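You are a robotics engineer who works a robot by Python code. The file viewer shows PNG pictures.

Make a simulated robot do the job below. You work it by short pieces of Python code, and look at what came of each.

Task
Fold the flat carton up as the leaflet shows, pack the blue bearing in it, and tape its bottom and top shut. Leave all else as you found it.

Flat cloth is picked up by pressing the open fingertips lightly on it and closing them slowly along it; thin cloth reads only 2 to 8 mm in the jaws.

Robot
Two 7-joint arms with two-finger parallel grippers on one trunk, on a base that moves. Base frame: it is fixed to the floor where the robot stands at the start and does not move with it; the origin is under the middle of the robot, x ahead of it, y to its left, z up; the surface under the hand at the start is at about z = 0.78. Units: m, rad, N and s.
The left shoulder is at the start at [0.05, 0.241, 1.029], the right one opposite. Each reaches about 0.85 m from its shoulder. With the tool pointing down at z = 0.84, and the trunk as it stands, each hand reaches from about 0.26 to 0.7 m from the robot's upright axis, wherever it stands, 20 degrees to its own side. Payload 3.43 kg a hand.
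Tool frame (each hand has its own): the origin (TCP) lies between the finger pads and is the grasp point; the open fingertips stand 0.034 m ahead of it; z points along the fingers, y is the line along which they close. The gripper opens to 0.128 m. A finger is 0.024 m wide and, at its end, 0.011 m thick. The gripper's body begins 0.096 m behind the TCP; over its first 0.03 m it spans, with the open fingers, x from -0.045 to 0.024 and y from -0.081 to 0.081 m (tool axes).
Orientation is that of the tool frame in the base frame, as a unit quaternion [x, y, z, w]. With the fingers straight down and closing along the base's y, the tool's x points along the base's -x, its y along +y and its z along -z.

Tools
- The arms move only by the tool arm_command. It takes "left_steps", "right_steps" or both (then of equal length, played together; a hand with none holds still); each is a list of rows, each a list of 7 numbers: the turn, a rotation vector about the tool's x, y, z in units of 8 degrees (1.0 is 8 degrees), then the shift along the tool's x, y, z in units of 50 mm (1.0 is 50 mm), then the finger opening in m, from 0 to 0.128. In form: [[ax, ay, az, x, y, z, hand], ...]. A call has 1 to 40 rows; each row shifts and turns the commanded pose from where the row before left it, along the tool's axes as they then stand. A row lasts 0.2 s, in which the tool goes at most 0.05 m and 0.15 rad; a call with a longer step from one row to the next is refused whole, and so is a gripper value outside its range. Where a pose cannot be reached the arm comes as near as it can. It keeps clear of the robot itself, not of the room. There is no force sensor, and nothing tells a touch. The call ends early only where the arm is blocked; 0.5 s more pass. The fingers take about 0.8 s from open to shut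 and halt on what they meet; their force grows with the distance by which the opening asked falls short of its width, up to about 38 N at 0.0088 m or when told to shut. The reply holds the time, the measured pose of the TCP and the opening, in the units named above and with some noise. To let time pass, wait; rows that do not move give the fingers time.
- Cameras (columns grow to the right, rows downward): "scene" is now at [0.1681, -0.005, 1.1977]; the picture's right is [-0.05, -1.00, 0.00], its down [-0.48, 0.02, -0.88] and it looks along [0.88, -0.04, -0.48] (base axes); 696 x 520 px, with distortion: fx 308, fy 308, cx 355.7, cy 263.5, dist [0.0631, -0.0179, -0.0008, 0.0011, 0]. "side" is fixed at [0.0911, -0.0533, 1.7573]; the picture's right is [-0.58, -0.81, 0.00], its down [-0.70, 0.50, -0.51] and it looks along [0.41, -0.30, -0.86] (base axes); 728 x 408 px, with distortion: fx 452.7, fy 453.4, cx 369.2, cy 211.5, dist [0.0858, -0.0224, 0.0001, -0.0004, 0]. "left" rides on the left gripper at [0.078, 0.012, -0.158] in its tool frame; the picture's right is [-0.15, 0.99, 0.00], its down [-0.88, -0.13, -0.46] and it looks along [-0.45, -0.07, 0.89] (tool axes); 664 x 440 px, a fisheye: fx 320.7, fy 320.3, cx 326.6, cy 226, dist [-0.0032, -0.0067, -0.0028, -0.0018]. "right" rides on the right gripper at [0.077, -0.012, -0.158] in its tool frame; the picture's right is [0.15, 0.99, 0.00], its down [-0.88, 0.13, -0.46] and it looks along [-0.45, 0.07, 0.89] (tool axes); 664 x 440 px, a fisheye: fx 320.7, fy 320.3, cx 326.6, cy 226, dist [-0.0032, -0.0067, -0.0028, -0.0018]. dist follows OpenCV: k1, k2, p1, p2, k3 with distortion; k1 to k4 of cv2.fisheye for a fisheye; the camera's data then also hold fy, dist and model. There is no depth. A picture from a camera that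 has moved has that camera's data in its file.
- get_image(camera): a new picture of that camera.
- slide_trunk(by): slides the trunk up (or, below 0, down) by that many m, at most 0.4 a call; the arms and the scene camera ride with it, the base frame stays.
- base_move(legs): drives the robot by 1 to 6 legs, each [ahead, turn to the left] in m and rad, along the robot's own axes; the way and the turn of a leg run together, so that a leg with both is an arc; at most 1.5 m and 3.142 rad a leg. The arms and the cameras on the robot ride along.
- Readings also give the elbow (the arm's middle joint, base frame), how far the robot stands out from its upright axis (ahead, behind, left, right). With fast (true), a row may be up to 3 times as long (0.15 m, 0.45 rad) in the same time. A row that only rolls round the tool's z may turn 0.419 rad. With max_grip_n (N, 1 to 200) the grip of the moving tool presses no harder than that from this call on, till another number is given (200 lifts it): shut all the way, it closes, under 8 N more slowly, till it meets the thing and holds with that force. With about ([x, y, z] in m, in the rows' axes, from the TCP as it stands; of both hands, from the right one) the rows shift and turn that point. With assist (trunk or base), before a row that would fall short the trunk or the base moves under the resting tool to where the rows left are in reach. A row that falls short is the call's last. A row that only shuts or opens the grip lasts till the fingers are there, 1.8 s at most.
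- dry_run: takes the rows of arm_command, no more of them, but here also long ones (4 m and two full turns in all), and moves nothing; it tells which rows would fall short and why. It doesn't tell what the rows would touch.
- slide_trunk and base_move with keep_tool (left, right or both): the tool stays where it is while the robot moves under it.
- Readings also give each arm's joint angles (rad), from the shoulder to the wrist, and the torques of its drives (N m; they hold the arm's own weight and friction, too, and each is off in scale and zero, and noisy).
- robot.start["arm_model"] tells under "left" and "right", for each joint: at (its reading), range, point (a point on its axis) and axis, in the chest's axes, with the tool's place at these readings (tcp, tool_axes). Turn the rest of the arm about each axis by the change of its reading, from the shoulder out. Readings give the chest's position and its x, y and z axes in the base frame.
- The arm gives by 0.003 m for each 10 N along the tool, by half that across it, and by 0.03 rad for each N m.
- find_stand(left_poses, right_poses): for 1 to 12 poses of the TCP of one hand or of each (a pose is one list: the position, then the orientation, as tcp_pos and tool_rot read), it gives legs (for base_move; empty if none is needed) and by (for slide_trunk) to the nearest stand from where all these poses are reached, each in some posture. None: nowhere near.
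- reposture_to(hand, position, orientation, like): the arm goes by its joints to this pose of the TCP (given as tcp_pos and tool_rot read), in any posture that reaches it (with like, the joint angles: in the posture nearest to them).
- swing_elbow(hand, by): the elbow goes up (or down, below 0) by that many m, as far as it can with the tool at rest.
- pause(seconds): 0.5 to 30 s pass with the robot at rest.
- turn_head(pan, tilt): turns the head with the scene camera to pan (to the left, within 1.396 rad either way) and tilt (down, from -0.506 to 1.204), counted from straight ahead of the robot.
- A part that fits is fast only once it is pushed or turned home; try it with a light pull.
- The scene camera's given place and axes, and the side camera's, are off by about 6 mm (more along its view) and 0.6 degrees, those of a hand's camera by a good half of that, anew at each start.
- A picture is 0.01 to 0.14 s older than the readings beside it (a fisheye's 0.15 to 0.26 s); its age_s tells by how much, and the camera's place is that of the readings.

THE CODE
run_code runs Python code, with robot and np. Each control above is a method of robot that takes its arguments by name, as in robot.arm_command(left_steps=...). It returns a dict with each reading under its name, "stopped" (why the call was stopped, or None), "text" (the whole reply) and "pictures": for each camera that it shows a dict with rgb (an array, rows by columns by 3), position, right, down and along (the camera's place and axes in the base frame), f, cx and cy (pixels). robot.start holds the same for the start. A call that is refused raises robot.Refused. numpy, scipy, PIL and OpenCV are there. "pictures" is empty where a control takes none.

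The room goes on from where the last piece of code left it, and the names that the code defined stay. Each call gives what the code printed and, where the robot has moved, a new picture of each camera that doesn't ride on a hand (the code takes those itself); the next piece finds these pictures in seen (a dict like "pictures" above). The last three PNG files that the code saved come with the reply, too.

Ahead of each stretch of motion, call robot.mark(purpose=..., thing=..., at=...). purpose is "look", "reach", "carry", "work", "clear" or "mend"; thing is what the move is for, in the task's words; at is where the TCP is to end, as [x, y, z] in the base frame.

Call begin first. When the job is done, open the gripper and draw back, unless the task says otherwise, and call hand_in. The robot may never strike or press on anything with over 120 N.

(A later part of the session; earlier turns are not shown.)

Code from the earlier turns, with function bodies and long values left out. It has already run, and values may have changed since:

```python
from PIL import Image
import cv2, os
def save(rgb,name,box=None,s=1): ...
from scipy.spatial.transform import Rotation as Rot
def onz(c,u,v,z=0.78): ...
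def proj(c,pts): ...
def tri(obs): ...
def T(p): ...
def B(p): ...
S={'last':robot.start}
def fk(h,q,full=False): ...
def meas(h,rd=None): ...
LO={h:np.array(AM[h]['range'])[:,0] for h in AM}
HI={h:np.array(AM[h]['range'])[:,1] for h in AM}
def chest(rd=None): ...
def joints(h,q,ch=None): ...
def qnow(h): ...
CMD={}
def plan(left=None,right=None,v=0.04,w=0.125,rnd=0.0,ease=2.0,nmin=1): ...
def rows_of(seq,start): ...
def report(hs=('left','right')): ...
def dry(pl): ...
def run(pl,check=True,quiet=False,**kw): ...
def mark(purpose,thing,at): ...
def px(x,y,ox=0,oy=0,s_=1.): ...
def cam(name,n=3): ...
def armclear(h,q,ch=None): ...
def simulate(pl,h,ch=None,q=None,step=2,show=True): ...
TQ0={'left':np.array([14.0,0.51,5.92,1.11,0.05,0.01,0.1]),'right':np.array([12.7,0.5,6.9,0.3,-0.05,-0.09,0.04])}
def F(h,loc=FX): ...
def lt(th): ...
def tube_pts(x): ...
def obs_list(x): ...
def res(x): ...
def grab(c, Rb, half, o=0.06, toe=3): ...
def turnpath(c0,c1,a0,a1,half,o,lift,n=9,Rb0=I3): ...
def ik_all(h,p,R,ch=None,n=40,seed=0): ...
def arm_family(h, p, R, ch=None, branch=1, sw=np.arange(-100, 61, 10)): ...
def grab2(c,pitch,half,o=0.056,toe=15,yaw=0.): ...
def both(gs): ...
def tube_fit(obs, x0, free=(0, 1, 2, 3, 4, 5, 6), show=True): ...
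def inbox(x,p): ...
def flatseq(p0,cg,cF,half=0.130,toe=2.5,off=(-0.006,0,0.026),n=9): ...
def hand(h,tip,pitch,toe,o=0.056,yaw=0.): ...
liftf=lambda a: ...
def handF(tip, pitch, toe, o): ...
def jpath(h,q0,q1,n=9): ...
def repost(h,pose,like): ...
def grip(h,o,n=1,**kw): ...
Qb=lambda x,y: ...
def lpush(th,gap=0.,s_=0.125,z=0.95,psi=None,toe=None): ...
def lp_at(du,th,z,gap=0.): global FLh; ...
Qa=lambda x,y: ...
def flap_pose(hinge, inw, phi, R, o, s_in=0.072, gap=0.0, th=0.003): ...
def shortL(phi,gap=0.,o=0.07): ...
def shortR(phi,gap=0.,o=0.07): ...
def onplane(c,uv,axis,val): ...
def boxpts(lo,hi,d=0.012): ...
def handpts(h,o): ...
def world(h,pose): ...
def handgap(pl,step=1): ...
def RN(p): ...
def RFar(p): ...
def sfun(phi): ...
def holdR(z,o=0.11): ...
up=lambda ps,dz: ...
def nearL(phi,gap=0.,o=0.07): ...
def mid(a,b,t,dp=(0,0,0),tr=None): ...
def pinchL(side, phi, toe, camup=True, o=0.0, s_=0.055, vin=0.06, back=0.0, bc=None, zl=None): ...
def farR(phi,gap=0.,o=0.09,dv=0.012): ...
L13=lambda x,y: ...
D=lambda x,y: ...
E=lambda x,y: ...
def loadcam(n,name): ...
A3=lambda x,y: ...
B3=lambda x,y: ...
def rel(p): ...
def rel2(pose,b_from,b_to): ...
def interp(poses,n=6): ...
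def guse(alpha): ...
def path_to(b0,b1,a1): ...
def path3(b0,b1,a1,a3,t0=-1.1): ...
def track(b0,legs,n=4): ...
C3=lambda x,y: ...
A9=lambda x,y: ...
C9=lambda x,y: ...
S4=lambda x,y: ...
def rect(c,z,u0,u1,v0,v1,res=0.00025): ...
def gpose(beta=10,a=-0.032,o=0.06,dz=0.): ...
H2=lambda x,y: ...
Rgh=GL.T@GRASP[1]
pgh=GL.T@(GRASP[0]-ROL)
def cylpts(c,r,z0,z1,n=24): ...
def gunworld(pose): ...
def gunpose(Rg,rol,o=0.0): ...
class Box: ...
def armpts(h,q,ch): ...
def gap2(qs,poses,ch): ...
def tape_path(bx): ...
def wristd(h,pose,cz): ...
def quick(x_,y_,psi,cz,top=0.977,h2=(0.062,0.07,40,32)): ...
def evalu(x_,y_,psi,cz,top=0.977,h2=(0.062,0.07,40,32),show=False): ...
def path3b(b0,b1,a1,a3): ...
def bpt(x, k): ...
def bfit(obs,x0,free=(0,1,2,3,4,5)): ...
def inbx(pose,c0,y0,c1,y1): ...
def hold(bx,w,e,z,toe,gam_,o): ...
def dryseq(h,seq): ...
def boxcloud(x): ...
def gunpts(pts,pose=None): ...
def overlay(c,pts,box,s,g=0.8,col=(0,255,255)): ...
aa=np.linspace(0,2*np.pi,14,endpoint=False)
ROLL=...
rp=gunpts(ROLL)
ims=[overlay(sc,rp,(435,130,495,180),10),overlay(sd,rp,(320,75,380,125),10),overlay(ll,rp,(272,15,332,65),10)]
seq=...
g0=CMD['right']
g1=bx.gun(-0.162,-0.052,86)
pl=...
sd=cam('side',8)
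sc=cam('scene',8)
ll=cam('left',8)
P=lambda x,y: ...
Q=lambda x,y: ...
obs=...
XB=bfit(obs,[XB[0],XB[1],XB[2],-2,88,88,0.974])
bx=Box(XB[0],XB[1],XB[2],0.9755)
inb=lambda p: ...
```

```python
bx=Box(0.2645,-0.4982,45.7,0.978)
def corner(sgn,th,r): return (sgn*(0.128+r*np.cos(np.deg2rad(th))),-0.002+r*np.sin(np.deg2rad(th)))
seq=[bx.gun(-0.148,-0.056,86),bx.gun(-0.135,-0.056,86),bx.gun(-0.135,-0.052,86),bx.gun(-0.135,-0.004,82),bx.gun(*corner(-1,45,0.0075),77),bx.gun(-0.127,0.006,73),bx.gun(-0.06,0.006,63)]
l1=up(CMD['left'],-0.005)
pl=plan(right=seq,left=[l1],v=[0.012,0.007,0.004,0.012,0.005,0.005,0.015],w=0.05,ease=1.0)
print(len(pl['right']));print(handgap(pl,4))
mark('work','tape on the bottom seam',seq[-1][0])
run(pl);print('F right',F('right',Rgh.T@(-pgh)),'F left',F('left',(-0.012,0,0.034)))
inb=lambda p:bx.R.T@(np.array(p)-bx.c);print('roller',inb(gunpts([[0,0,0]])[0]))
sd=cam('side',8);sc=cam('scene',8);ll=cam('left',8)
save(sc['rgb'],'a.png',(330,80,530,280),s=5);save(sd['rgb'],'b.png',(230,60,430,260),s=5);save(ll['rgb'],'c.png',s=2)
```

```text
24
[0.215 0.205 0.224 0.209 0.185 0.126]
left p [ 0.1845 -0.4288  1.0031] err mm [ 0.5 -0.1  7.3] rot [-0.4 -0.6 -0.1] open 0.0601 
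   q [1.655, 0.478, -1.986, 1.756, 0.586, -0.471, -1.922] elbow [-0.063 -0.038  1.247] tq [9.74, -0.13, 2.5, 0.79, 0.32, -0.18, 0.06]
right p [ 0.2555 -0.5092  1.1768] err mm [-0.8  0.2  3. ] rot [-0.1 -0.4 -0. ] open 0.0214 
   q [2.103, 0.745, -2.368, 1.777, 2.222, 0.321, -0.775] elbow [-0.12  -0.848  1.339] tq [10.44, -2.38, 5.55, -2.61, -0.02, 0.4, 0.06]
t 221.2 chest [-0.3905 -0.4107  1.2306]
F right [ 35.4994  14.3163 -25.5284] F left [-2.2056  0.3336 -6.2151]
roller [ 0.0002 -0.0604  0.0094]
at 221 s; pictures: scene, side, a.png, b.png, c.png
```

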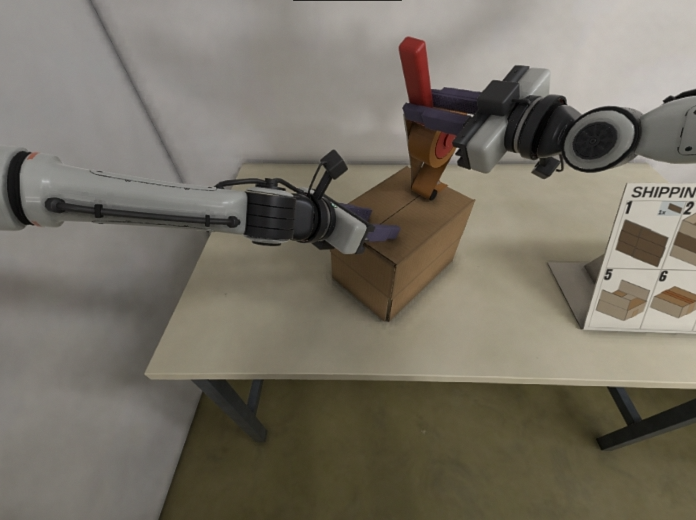

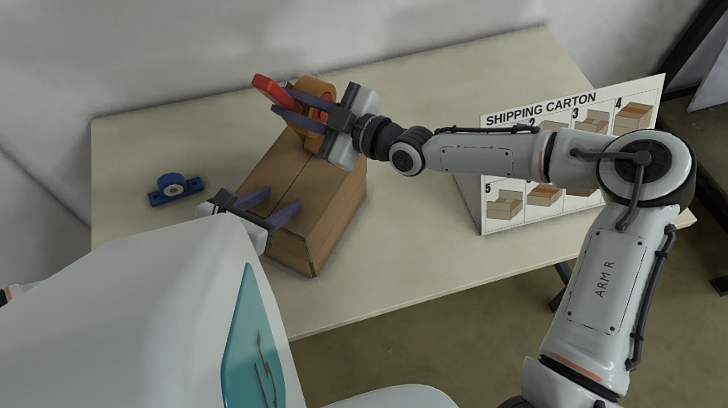

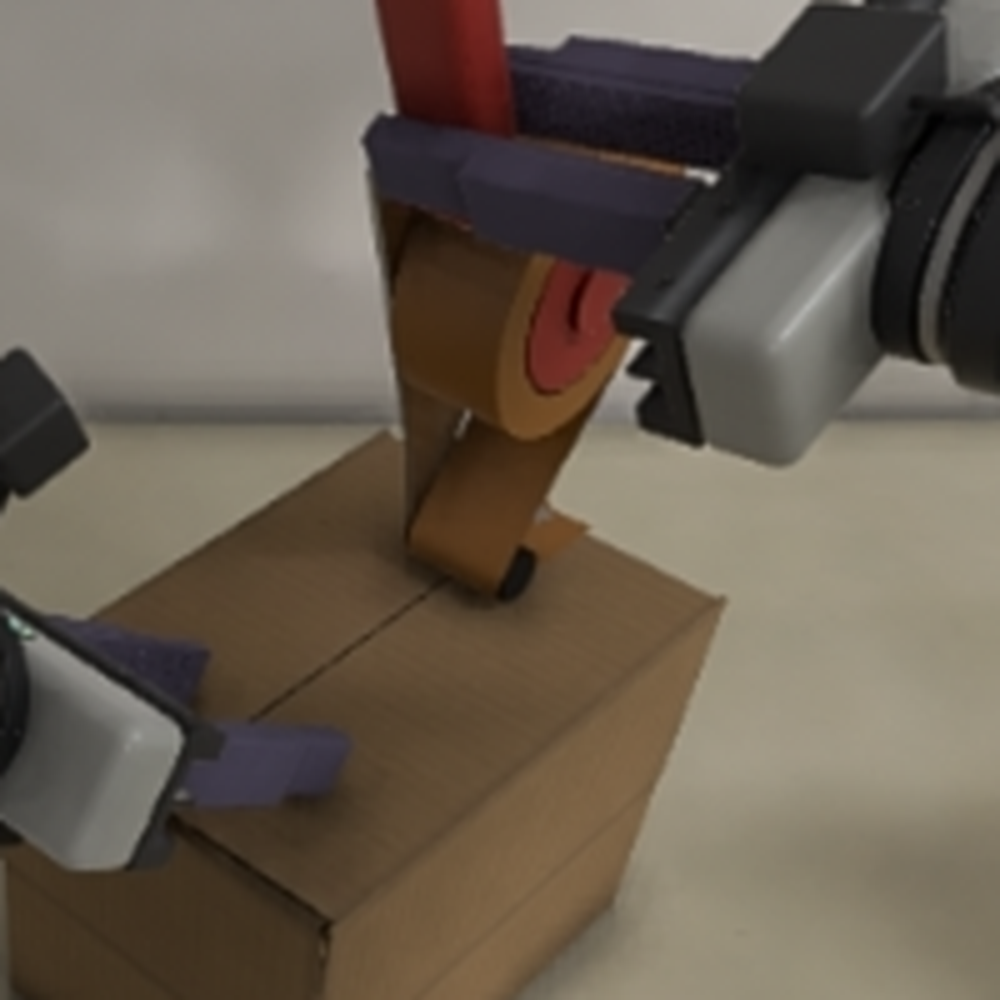

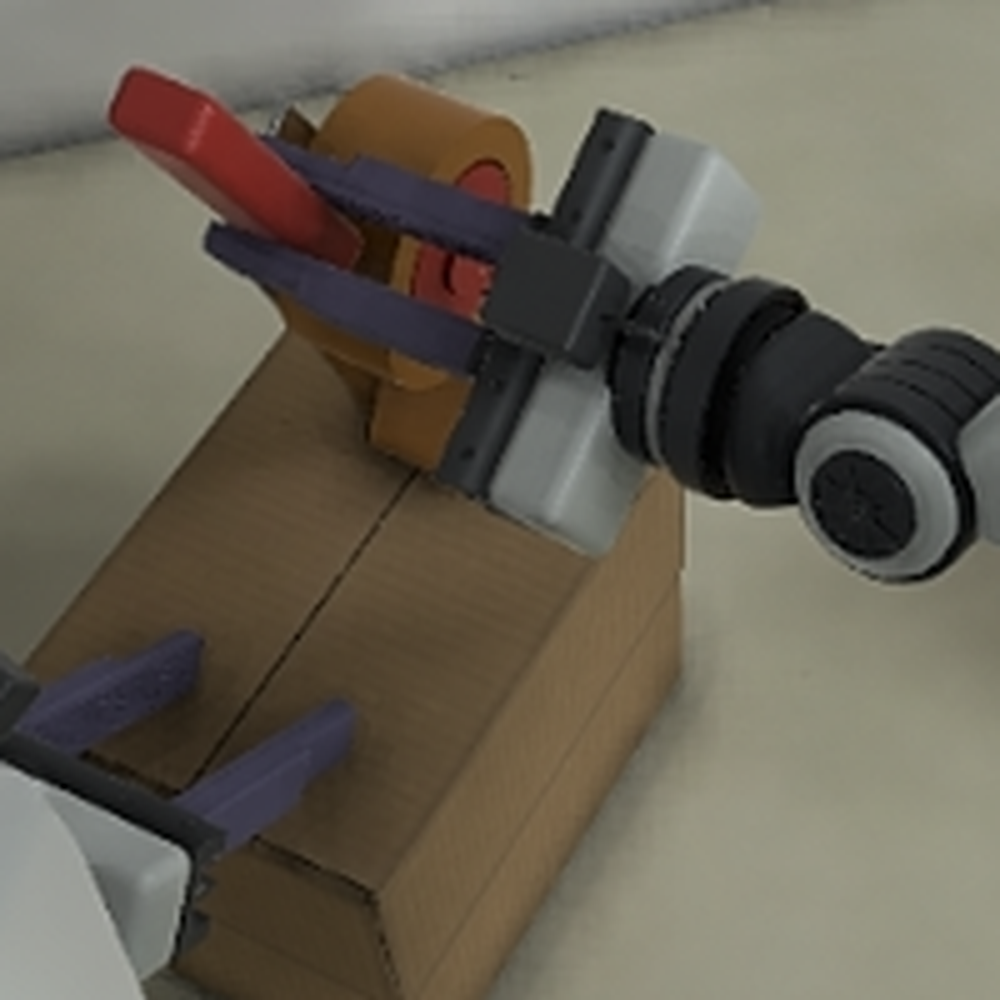

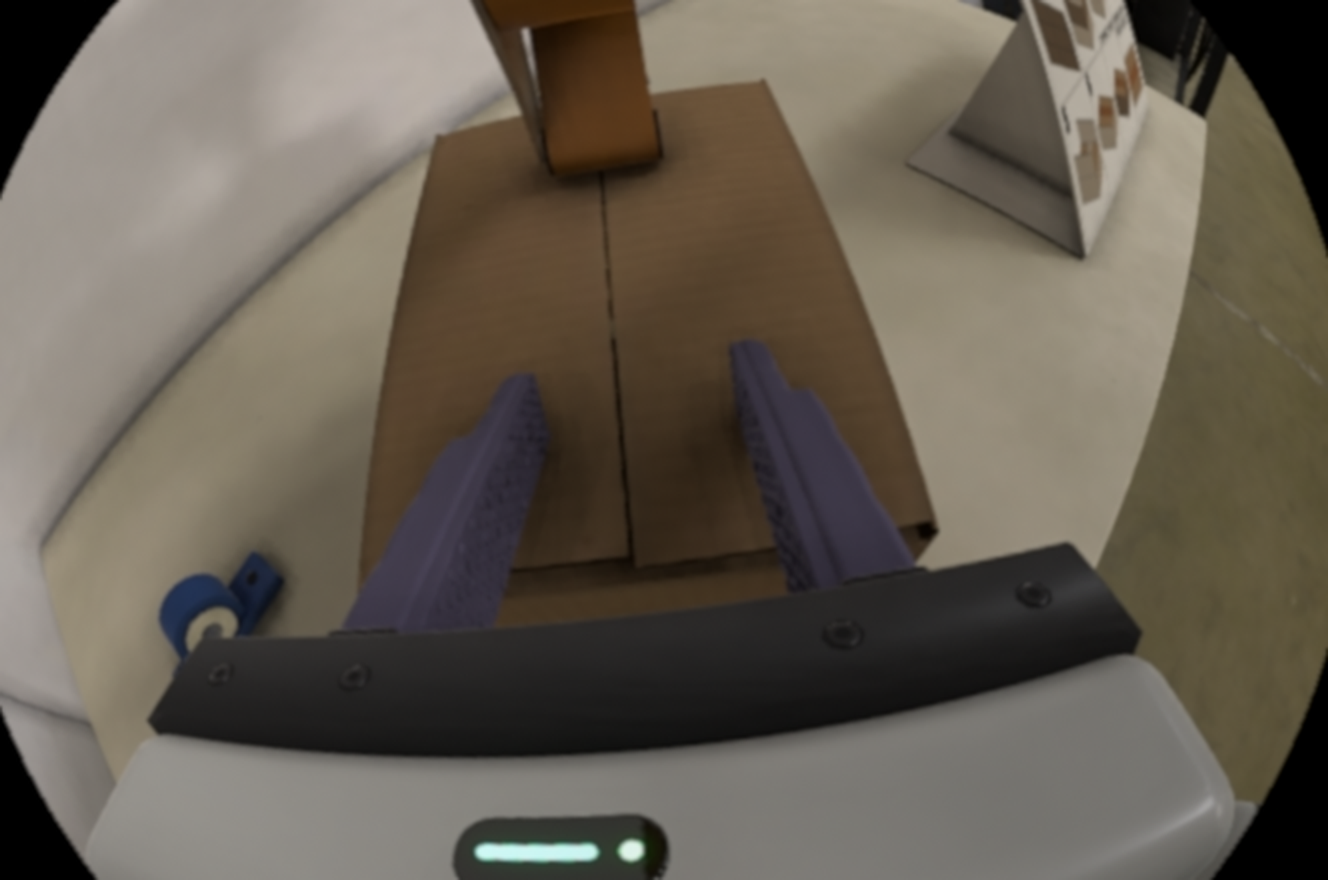

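```python
P=lambda x,y:px(x,y,330,80,5);Q=lambda x,y:px(x,y,230,60,5)
obs=[(sc,('t',1,-1),P(326,932)),(sc,('t',-1,-1),P(726,598)),(sc,('t',-1,1),P(388,431)),(sc,('b',-1,-1),P(614,905)),
(sd,('t',1,-1),Q(376,903)),(sd,('b',-1,-1),Q(683,668)),(sd,('f',1,1),Q(183,789)),(sd,('f',1,-1),Q(187,794)),
(ll,('f',1,-1),H2(637,566)),(ll,('f',1,1),H2(629,557)),(ll,('t',1,-1),H2(938,527)),(ll,('t',-1,1),H2(438,133)),(ll,('t',-1,-1),H2(765,79))]
XB=bfit(obs,[XB[0],XB[1],XB[2],-1,89,89,0.976])
print('seam at roller',inb(T(onz(ll,*H2(601,175),0.978))),inb(T(onz(sd,*Q(416,472),0.978))),inb(T(onz(sc,*P(449,579),0.978))))
print('seam end',inb(T(onz(ll,*H2(633,561),0.978))),inb(T(onz(sd,*Q(185,791),0.978))))
rest=[bx.gun(0.04,0.006,52),bx.gun(0.13,0.006,42),bx.gun(0.138,0,37),bx.gun(0.138,-0.052,34),bx.gun(0.142,-0.052,70)]
print(dryseq('right',rest));simulate(interp([CMD['right']]+rest,3),'right',step=1)
```

```text
box [ 0.2624 -0.4964 46.7289 -1.349  90.8102 94.2064  0.976 ] res [ 2.7  0.2  1.3  0.4  0.5 -0.1  0.2  0.7  1.1  0.3  0.3  2.   1.1  0.7  1.3  1.4  1.  -1.8 -4.6 -0.1 -0.9  4.  -1.7  0.6 -0.5  0.9]
seam at roller [-0.0005 -0.049   0.    ] [ 0.0014 -0.0492 -0.    ] [-0.0001 -0.0498  0.    ]
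seam end [-0.0042  0.1299  0.    ] [-0.0017  0.1285  0.    ]
right hand would fall short: row 2, 3, 4, 5 (row 2: joint 3, 5 at its end (1 is at the shoulder); short by 0.074 m and 0.105 rad; another posture of the arm reaches the last pose; with assist the robot looks for a place from which the rows are in reach)
0 [ 2.09  0.75 -2.36  1.77  2.21  0.31 -0.76] 0.0 0.0 leaf 0.319 elbow [-0.12  -0.848  1.337]
1 [ 2.2   0.64 -2.5   1.91  2.44  0.5  -0.94] 0.0 0.0 leaf 0.357 elbow [-0.116 -0.821  1.37 ]
2 [ 2.26  0.52 -2.55  2.04  2.6   0.67 -1.08] 0.0 0.0 leaf 0.398 elbow [-0.11  -0.791  1.392]
3 [ 2.28  0.4  -2.55  2.14  2.74  0.84 -1.18] 0.0 0.0 leaf 0.438 elbow [-0.103 -0.757  1.407]
4 [ 2.28  0.28 -2.52  2.2   2.85  0.98 -1.27] 0.0 0.0 leaf 0.471 elbow [-0.096 -0.722  1.415]
5 [ 2.31  0.12 -2.57  2.24  2.86  1.13 -1.2 ] 0.0065 0.039 leaf 0.495 elbow [-0.096 -0.672  1.427]
6 [ 1.41  0.49 -1.77  2.27  2.86  1.15 -2.31] 0.0114 0.067 leaf 0.345 elbow [-0.055 -0.774  1.182]
7 [ 1.14  0.46 -1.53  2.26  2.86  1.15 -2.61] 0.0094 0.055 leaf 0.331 elbow [-0.073 -0.766  1.111]
8 [ 0.98  0.42 -1.41  2.26  2.86  1.15 -2.8 ] 0.007 0.041 leaf 0.331 elbow [-0.09  -0.754  1.071]
9 [ 0.89  0.38 -1.34  2.26  2.86  1.15 -2.92] 0.0044 0.026 leaf 0.335 elbow [-0.102 -0.743  1.048]
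10 [ 0.87  0.39 -1.36  2.24  2.86  1.12 -2.93] 0.0 0.0 leaf 0.335 elbow [-0.106 -0.746  1.045]
11 [ 0.84  0.4  -1.39  2.22  2.78  1.09 -2.91] 0.0 0.0 leaf 0.337 elbow [-0.113 -0.748  1.037]
12 [ 0.8   0.4  -1.42  2.18  2.71  1.06 -2.89] 0.0 0.0 leaf 0.339 elbow [-0.121 -0.749  1.028]
13 [ 1.08  0.52 -1.55  2.21  2.86  1.03 -2.51] 0.0 0.0 leaf 0.331 elbow [-0.086 -0.782  1.1  ]
14 [ 1.91  0.4  -2.27  2.21  2.86  1.05 -1.48] 0.0001 0.001 leaf 0.422 elbow [-0.055 -0.752  1.317]
15 [ 1.93  0.56 -2.22  2.17  2.85  0.82 -1.34] 0.0 0.0 leaf 0.414 elbow [-0.075 -0.798  1.314]
at 221 s; pictures: scene, side
```

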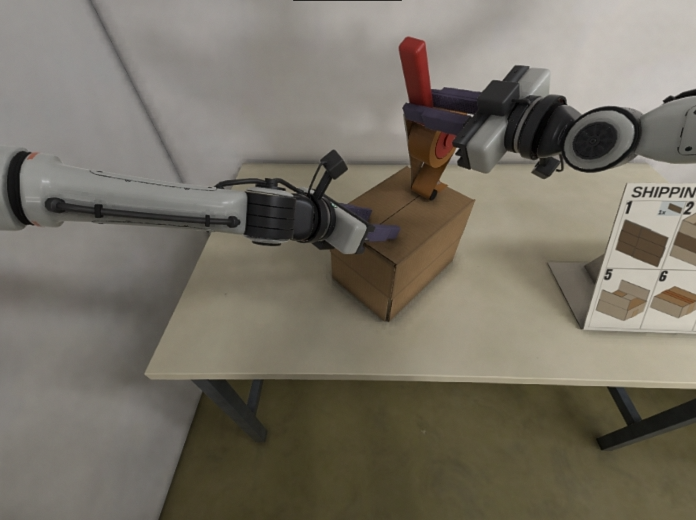

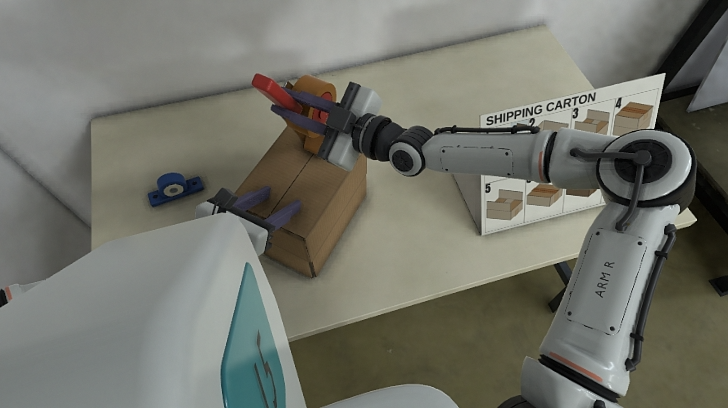

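```python
sws=np.arange(-60,51,10)
print('swivel',sws[::-1])
for nm,p in [('a95',bx.gun(-0.06,0.006,95)),('a85',bx.gun(-0.06,0.006,85)),('a75',bx.gun(-0.06,0.006,75)),('now',CMD['right']),('e0',bx.gun(0.0,0.006,58)),('e.06',bx.gun(0.06,0.006,52)),('e.13',bx.gun(0.13,0.006,42)),('wall',bx.gun(0.138,-0.052,34)),('cut',bx.gun(0.14,-0.052,70))]:
    fam=arm_family('right',p[0],p[1],branch=1,sw=sws)
    print(nm,'q5',[float(round(q[4]%(2*np.pi),2)) for s_,q,e,m in fam]);print('     q6',[float(round(q[5],2)) for s_,q,e,m in fam]);print('     q7',[float(round(q[6],2)) for s_,q,e,m in fam],'q3',round(fam[0][1][2],2))
```

```text
swivel [ 50  40  30  20  10   0 -10 -20 -30 -40 -50 -60]
a95 q5 [1.17, 0.95, 0.68, 0.34, 6.25, 5.87, 5.55, 5.29, 5.08, 4.9, 4.75, 4.61]
     q6 [0.62, 0.53, 0.46, 0.41, 0.39, 0.42, 0.47, 0.55, 0.64, 0.74, 0.84, 0.94]
     q7 [1.05, 1.15, 1.29, 1.51, 1.76, 2.02, 2.22, 2.35, 2.44, 2.48, 2.5, 2.49] q3 -2.65
a85 q5 [1.4, 1.21, 0.94, 0.5, 6.16, 5.6, 5.23, 5.0, 4.83, 4.69, 4.57, 4.46]
     q6 [0.53, 0.42, 0.32, 0.24, 0.22, 0.27, 0.35, 0.46, 0.58, 0.69, 0.81, 0.92]
     q7 [0.65, 0.72, 0.87, 1.19, 1.69, 2.14, 2.38, 2.5, 2.55, 2.55, 2.54, 2.51] q3 -2.68
a75 q5 [1.71, 1.61, 1.48, 1.2, 5.76, 4.93, 4.74, 4.63, 4.54, 4.46, 4.38, 4.3]
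     q6 [0.49, 0.36, 0.24, 0.11, 0.05, 0.16, 0.29, 0.42, 0.54, 0.67, 0.79, 0.91]
     q7 [0.17, 0.15, 0.16, 0.32, 1.93, 2.64, 2.71, 2.7, 2.67, 2.62, 2.57, 2.5] q3 -2.69
now q5 [2.09, 2.13, 2.23, 2.52, 3.17, 3.79, 4.06, 4.16, 4.19, 4.18, 4.16, 4.12]
     q6 [0.53, 0.41, 0.29, 0.2, 0.15, 0.2, 0.3, 0.42, 0.53, 0.65, 0.77, 0.89]
     q7 [-0.42, -0.58, -0.8, -1.21, -1.98, -2.72, -3.11, 2.95, 2.8, 2.68, 2.57, 2.47] q3 -2.68
e0 q5 [2.51, 2.6, 2.72, 2.9, 3.12, 3.34, 3.53, 3.67, 3.76, 3.81, 3.84, 3.84]
     q6 [0.66, 0.58, 0.51, 0.46, 0.44, 0.45, 0.5, 0.56, 0.64, 0.73, 0.83, 0.92]
     q7 [-0.9, -1.11, -1.37, -1.67, -2.01, -2.36, -2.67, -2.93, 3.13, 2.94, 2.78, 2.63] q3 -2.62
e.06 q5 [2.81, 2.86, 2.93, 3.0, 3.09, 3.18, 3.27, 3.35, 3.41, 3.47, 3.51, 3.53]
     q6 [0.88, 0.84, 0.8, 0.77, 0.76, 0.75, 0.77, 0.79, 0.83, 0.88, 0.93, 0.99]
     q7 [-1.23, -1.43, -1.64, -1.86, -2.08, -2.31, -2.54, -2.76, -2.97, 3.12, 2.93, 2.75] q3 -2.51
e.13 q5 [3.07, 3.06, 3.05, 3.04, 3.04, 3.04, 3.04, 3.04, 3.05, 3.06, 3.08, 3.1]
     q6 [1.24, 1.23, 1.21, 1.2, 1.18, 1.16, 1.15, 1.13, 1.11, 1.1, 1.09, 1.08]
     q7 [-1.52, -1.69, -1.86, -2.03, -2.2, -2.38, -2.55, -2.73, -2.9, -3.08, 3.02, 2.84] q3 -2.35
wall q5 [3.0, 2.94, 2.88, 2.83, 2.79, 2.76, 2.73, 2.71, 2.71, 2.71, 2.73, 2.77]
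     q6 [1.48, 1.46, 1.42, 1.38, 1.32, 1.27, 1.21, 1.14, 1.08, 1.01, 0.95, 0.89]
     q7 [-1.61, -1.77, -1.92, -2.07, -2.22, -2.38, -2.53, -2.69, -2.84, -3.01, 3.1, 2.92] q3 -2.44
cut q5 [2.75, 2.79, 2.84, 2.91, 2.99, 3.08, 3.18, 3.27, 3.36, 3.43, 3.49, 3.53]
     q6 [0.93, 0.87, 0.82, 0.78, 0.75, 0.73, 0.73, 0.75, 0.77, 0.81, 0.86, 0.92]
     q7 [-0.92, -1.1, -1.3, -1.51, -1.73, -1.96, -2.2, -2.43, -2.65, -2.87, -3.07, 3.03] q3 -2.52
at 221 s; pictures: none, as the robot has not moved
```

```python
def minnorm(h,seq,q=None,ch=None,lam=0.02,sub=4):
    q=(qnow(h) if q is None else np.array(q)).copy();c,C=ch or chest();out=[]
    for pose in interp(seq,sub)[1:]:
        pl_=C.T@(pose[0]-c);Rl=C.T@pose[1]
        for it in range(4):
            p,R,pts,axs=fk(h,q,True);e=np.r_[pl_-p,0.3*Rot.from_matrix(Rl@R.T).as_rotvec()]
            J=np.array([np.r_[np.cross(a,p-o),0.3*a] for a,o in zip(axs,pts)]).T
            q=np.clip(q+J.T@np.linalg.solve(J@J.T+lam**2*np.eye(6)*0.1,e),LO[h],HI[h])
        out.append((q.copy(),np.linalg.norm(pl_-fk(h,q)[0])))
    return out
past=[bx.gun(-0.162,-0.052,86),bx.gun(-0.135,-0.052,86),bx.gun(-0.135,-0.004,82),bx.gun(-0.127,0.006,73),bx.gun(-0.06,0.006,63)]
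for q,e in minnorm('right',past,q=[1.225,0.614,-0.972,0.784,2.328,-0.745,-1.347],sub=12)[5::6]: print('past',np.round(q,2))
for q,e in minnorm('right',[bx.gun(-0.06,0.006,a_) for a_ in(63,70,77,84,91,98)],sub=10)[4::5]: print('tilt',np.round(q,2),round(e,4))
for sw in(-35,-50):
    p=bx.gun(-0.06,0.006,90);q0=arm_family('right',p[0],p[1],branch=-1,sw=np.arange(sw,30,5))[-1]
    print(sw,np.round(q0[1],2),np.round(q0[2],3))
    for q,e in minnorm('right',[p,bx.gun(-0.06,0.006,76),bx.gun(-0.04,0.006,63)]+rest,q=q0[1],sub=12)[11::12]: print('   ',np.round(q,2),round(e,4),np.round(joints('right',q)[3],3),round(armclear('right',q),3))
```

```text
past [ 1.21  0.64 -0.99  0.88  2.31 -0.68 -1.29]
past [ 1.19  0.68 -1.02  0.98  2.3  -0.62 -1.24]
past [ 1.24  0.71 -1.05  1.05  2.26 -0.59 -1.17]
past [ 1.29  0.74 -1.09  1.11  2.21 -0.57 -1.1 ]
past [ 1.3   0.79 -1.14  1.24  2.14 -0.48 -1.06]
past [ 1.33  0.83 -1.21  1.35  2.06 -0.39 -0.99]
past [ 1.51  0.9  -1.53  1.58  1.75 -0.16 -0.6 ]
past [ 1.34  0.9  -1.34  1.77  0.89 -0.28  0.08]
tilt [ 2.03  0.8  -2.26  1.72  2.11  0.22 -0.66] 0.0
tilt [ 1.91  0.85 -2.09  1.68  1.98  0.11 -0.55] 0.0
tilt [ 1.69  0.9  -1.77  1.62  1.89 -0.06 -0.54] 0.0
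tilt [ 1.55  0.9  -1.57  1.57  1.98 -0.18 -0.65] 0.0
tilt [ 1.47  0.89 -1.45  1.51  2.07 -0.25 -0.73] 0.0
tilt [ 1.43  0.87 -1.38  1.45  2.14 -0.32 -0.79] 0.0
tilt [ 1.39  0.85 -1.32  1.38  2.2  -0.37 -0.82] 0.0
tilt [ 1.37  0.83 -1.27  1.31  2.26 -0.43 -0.85] 0.0
tilt [ 1.35  0.8  -1.24  1.24  2.31 -0.49 -0.87] 0.0
tilt [ 1.34  0.78 -1.21  1.16  2.35 -0.54 -0.88] 0.0
-35 [ 1.07  0.7  -0.74  1.33  1.73 -0.66 -0.64] [-0.109 -0.836  1.127]
    [ 1.06  0.77 -0.83  1.58  1.44 -0.53 -0.48] 0.0 [-0.123 -0.853  1.128] 0.279
    [ 0.97  0.77 -0.84  1.83  0.93 -0.54 -0.21] 0.0 [-0.132 -0.852  1.111] 0.323
    [ 0.81  0.6  -0.84  2.14  0.38 -0.81 -0.01] 0.0 [-0.132 -0.809  1.058] 0.343
    [ 0.72  0.34 -1.04  2.28 -0.07 -1.1  -0.03] 0.0 [-0.131 -0.733  1.012] 0.346
    [ 0.68  0.31 -1.13  2.27 -0.2  -1.1  -0.06] 0.0 [-0.138 -0.723  1.002] 0.351
    [ 0.56  0.34 -1.21  2.18 -0.41 -0.96 -0.01] 0.0 [-0.17  -0.733  0.982] 0.363
    [ 0.69  0.52 -0.86  2.17  0.29 -0.82  0.26] 0.0 [-0.148 -0.79   1.026] 0.346
-50 [ 0.96  0.57 -0.46  1.33  1.52 -0.82 -0.62] [-0.104 -0.806  1.093]
    [ 0.89  0.62 -0.53  1.58  1.3  -0.73 -0.55] 0.0 [-0.12  -0.818  1.083] 0.278
    [ 0.81  0.62 -0.58  1.83  0.95 -0.7  -0.41] 0.0 [-0.134 -0.818  1.064] 0.323
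    [ 0.67  0.47 -0.66  2.14  0.43 -0.88 -0.24] 0.0 [-0.146 -0.775  1.019] 0.345
    [ 0.56  0.23 -0.91  2.28 -0.05 -1.08 -0.24] 0.0 [-0.162 -0.704  0.979] 0.369
    [ 0.52  0.22 -0.99  2.27 -0.19 -1.07 -0.26] 0.0 [-0.173 -0.698  0.97 ] 0.377
    [ 0.39  0.26 -1.06  2.18 -0.37 -0.89 -0.22] 0.0 [-0.21  -0.713  0.954] 0.391
    [ 0.55  0.4  -0.69  2.17  0.35 -0.88  0.03] 0.0 [-0.169 -0.756  0.991] 0.358
at 221 s; pictures: none, as the robot has not moved
```

```python
pl=plan(right=[bx.gun(-0.06,0.007,a_) for a_ in(70,77,83,88)],w=0.07,v=0.02,ease=1.5)
mark('mend','tape gun',pl['right'][-1][0])
run(pl)
if qnow('right')[5]<-0.2:
    S['last']=robot.swing_elbow(hand='right',by=float(1.115-T(S['last']['right_elbow'])[2]));print(S['last']['stopped']);report(('right',))
    print(dryseq('right',[bx.gun(-0.06,0.006,76),bx.gun(-0.04,0.006,63)]+rest))
print('roller',inb(gunpts([[0,0,0]])[0]))
sc=cam('scene',8);ll=cam('left',8)
save(sc['rgb'],'a.png',(330,80,530,280),s=5);save(ll['rgb'],'c.png',s=2)
```

```text
right p [ 0.3176 -0.5686  1.1855] err mm [-0.   0.7  4. ] rot [ 0.3 -0.1  0.3] open 0.0214 
   q [1.401, 0.848, -1.323, 1.372, 2.231, -0.38, -0.834] elbow [-0.114 -0.868  1.2  ] tq [10.69, 0.27, 5.23, 0.51, -0.18, -0.11, -0.26]
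t 223.2 chest [-0.3916 -0.4115  1.2307]
None
right p [ 0.3175 -0.5688  1.1854] err mm [-0.   0.4  3.9] rot [0.4 0.2 0.1] open 0.0214 
   q [1.03, 0.665, -0.648, 1.37, 1.623, -0.703, -0.6] elbow [-0.11  -0.834  1.115] tq [11.25, 1.59, 4.4, 1.62, -0.21, -0.05, -0.3]
t 224.7 chest [-0.3916 -0.4115  1.2306]
right hand would fall short: row 4, 5, 6, 7 (row 4: the arm would meet the other arm; short by 0.037 m and 0.052 rad; another posture of the arm reaches the last pose; with assist the robot looks for a place from which the rows are in reach)
roller [ 0.0008 -0.0583  0.0111]
at 225 s; pictures: scene, side, a.png, c.png
```

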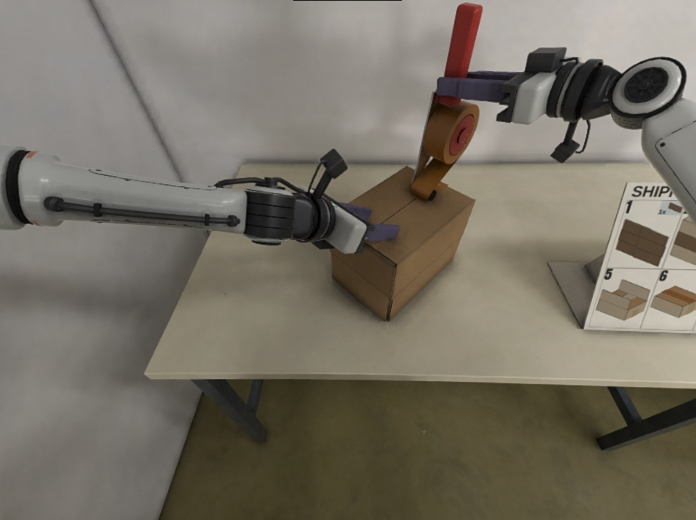

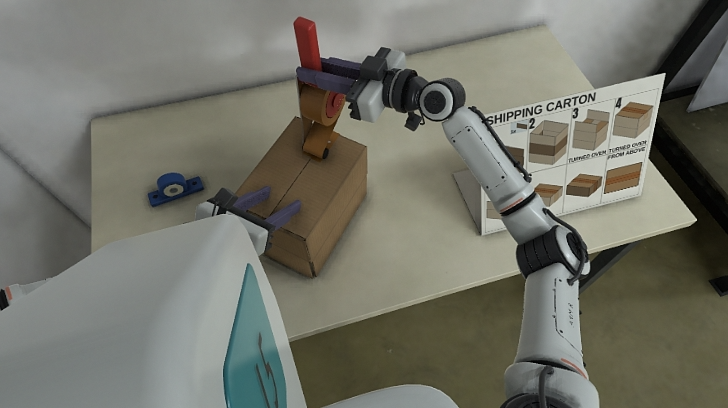

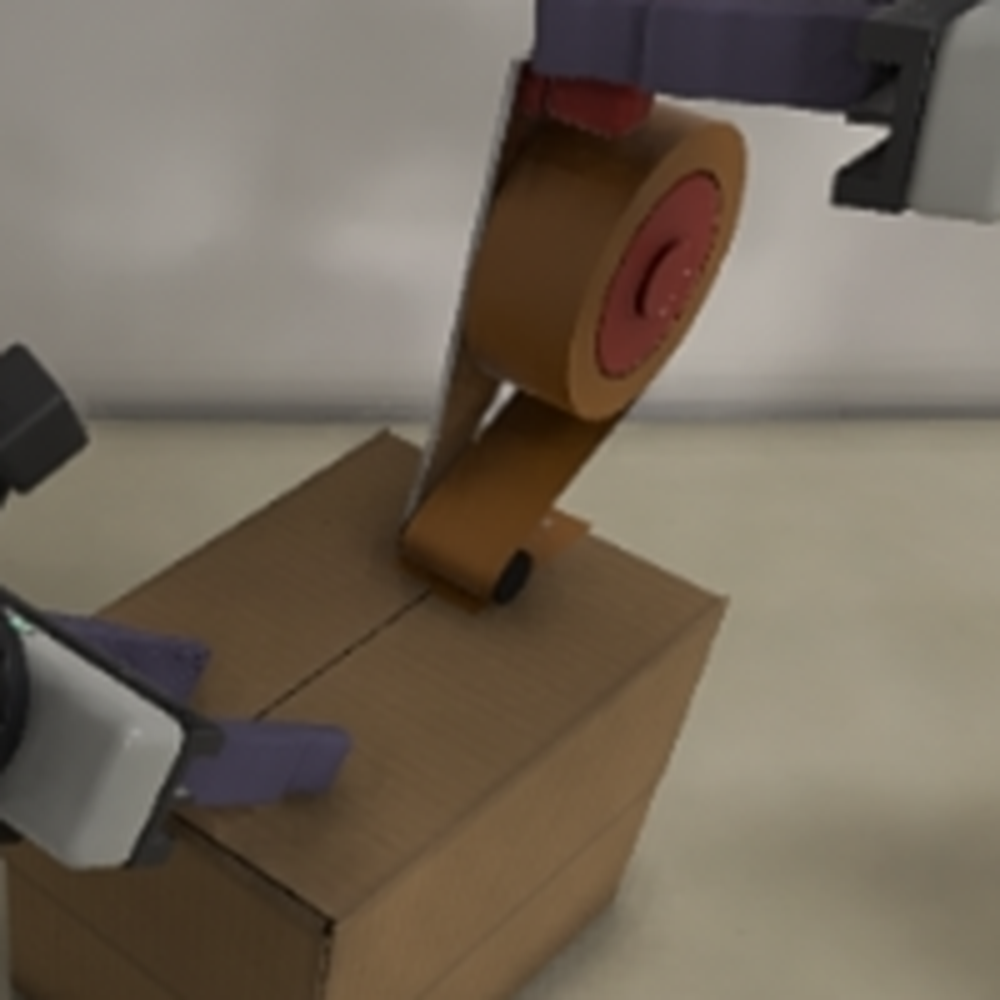

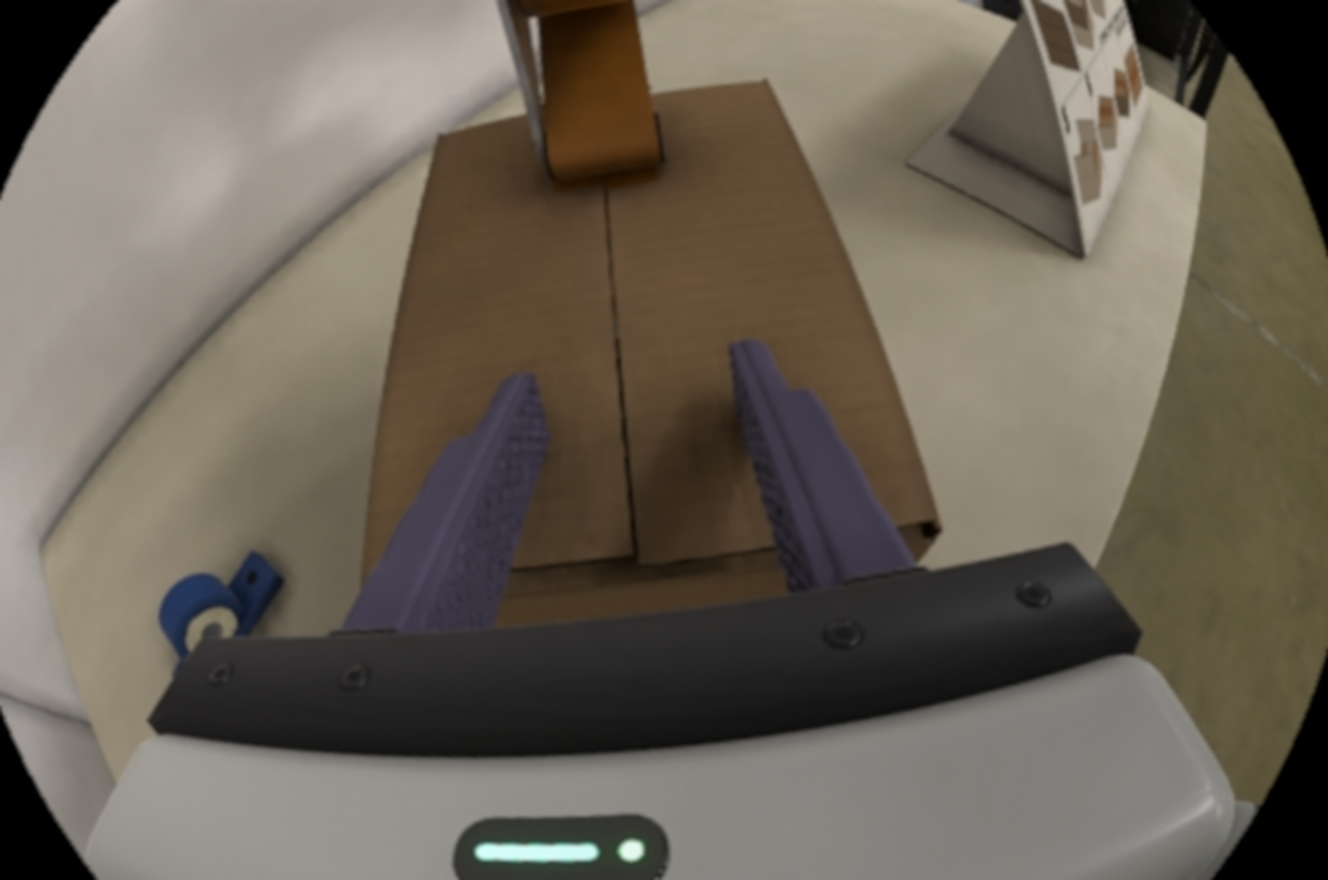

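```python
bx=Box(0.2632,-0.4985,46.4,0.978)
l0=CMD['left'];Hh=hold(bx,0.066,0.08,-0.013,60,36,0.004)
lup=(l0[0]+[0,0,0.024],l0[1],0.055)
pl=plan(right=[bx.gun(-0.048,0.0065,76),bx.gun(-0.025,0.006,68),bx.gun(-0.02,0.006,67),bx.gun(-0.005,0.006,64),bx.gun(0.0,0.006,63)],left=[l0,l0,lup,up(Hh,0.028),Hh],v=[0.02,0.02,0.018,0.03,0.012],w=0.1,ease=1.5)
for q,e in minnorm('left',[CMD['left']]+pl['left'],sub=2)[1::6]: print(np.round(q,2),round(e,4))
print(len(pl['left']),dry(pl))
full={'right':[bx.gun(0.0,0.006,63)]+rest,'left':[Hh]*6}
print(robot.dry_run(left_steps=rows_of([l0,lup,up(Hh,0.028)]+full['left'],CMD['left']),right_steps=rows_of([bx.gun(-0.025,0.006,68)]*3+full['right'],CMD['right']))['text'])
```

```text
[ 1.65  0.47 -2.    1.75  0.6  -0.47 -1.93] 0.0
[ 1.65  0.47 -2.    1.75  0.6  -0.47 -1.93] 0.0
[ 1.71  0.47 -2.01  1.76  0.65 -0.47 -1.94] 0.0
[ 1.93  0.37 -2.4   1.56  0.9   0.14 -2.11] 0.0
[ 1.87  0.27 -2.57  1.14  0.64  0.72 -1.91] 0.006
[ 1.73  0.23 -2.56  0.89  0.57  0.91 -1.9 ] 0.0
17 every row is in reach
every row is in reach
at 225 s; pictures: scene, side
```

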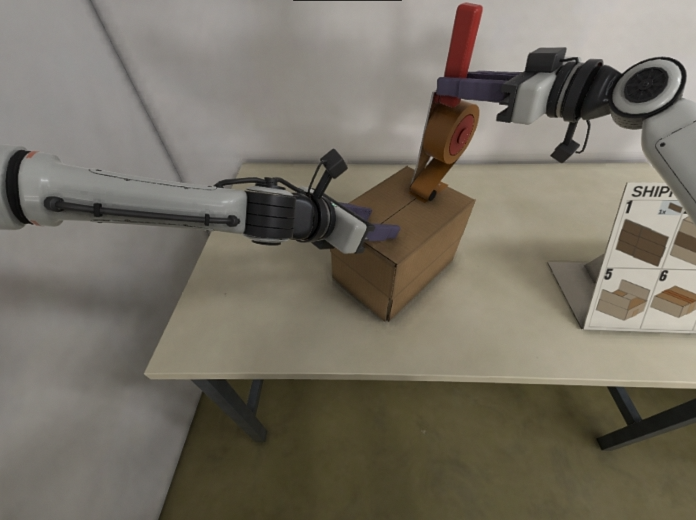

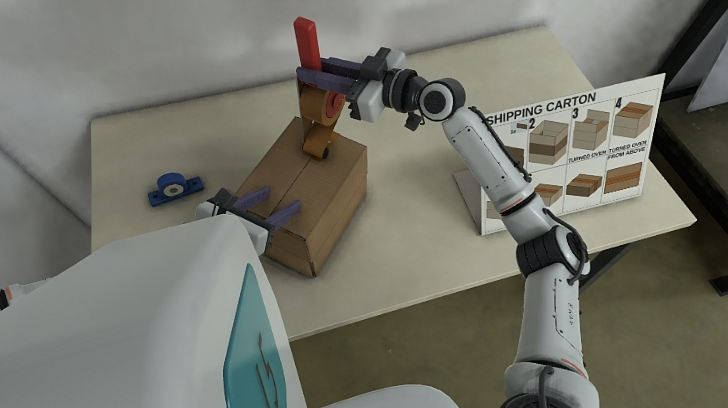

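```python
gs=bx.gun(-0.015,0.006,66)
pl=plan(right=[bx.gun(-0.048,0.0065,76),gs,gs,gs,gs],left=[l0,l0,lup,up(Hh,0.028),Hh],v=[0.02,0.02,0.018,0.03,0.012],w=0.1,ease=1.5)
mark('work','tape on the bottom seam',gs[0])
run(pl);print('roller',inb(gunpts([[0,0,0]])[0]),'left tip',inb(meas('left')[0]+meas('left')[1]@[-0.012,0,0.034]))
sd=cam('side',8);sc=cam('scene',8);ll=cam('left',8)
save(sc['rgb'],'a.png',(310,80,510,280),s=5);save(sd['rgb'],'b.png',(200,60,400,260),s=5);save(ll['rgb'],'c.png',s=2)
```

```text
left p [ 0.2462 -0.3726  1.001 ] err mm [-0.3 -0.1  8.6] rot [-0.6 -0.6  0.2] open 0.0048 
   q [1.681, 0.297, -2.382, 0.906, 0.361, 0.871, -1.834] elbow [-0.049 -0.087  1.252] tq [11.07, 0.48, 0.66, -1.02, -0.79, -0.33, 0.08]
right p [ 0.2304 -0.4861  1.1799] err mm [ 0.6 -0.4  3.3] rot [-0.2 -0.7  0.1] open 0.0214 
   q [0.902, 0.716, -0.74, 1.869, 0.937, -0.614, -0.225] elbow [-0.13  -0.84   1.094] tq [10.26, 1.81, 4.41, 1.85, 0.16, 0.05, 0.3]
t 228.5 chest [-0.3916 -0.4124  1.2315]
roller [ 0.0014 -0.0177  0.0099] left tip [ 0.0657  0.0797 -0.0041]
at 229 s; pictures: scene, side, a.png, b.png, c.png
```

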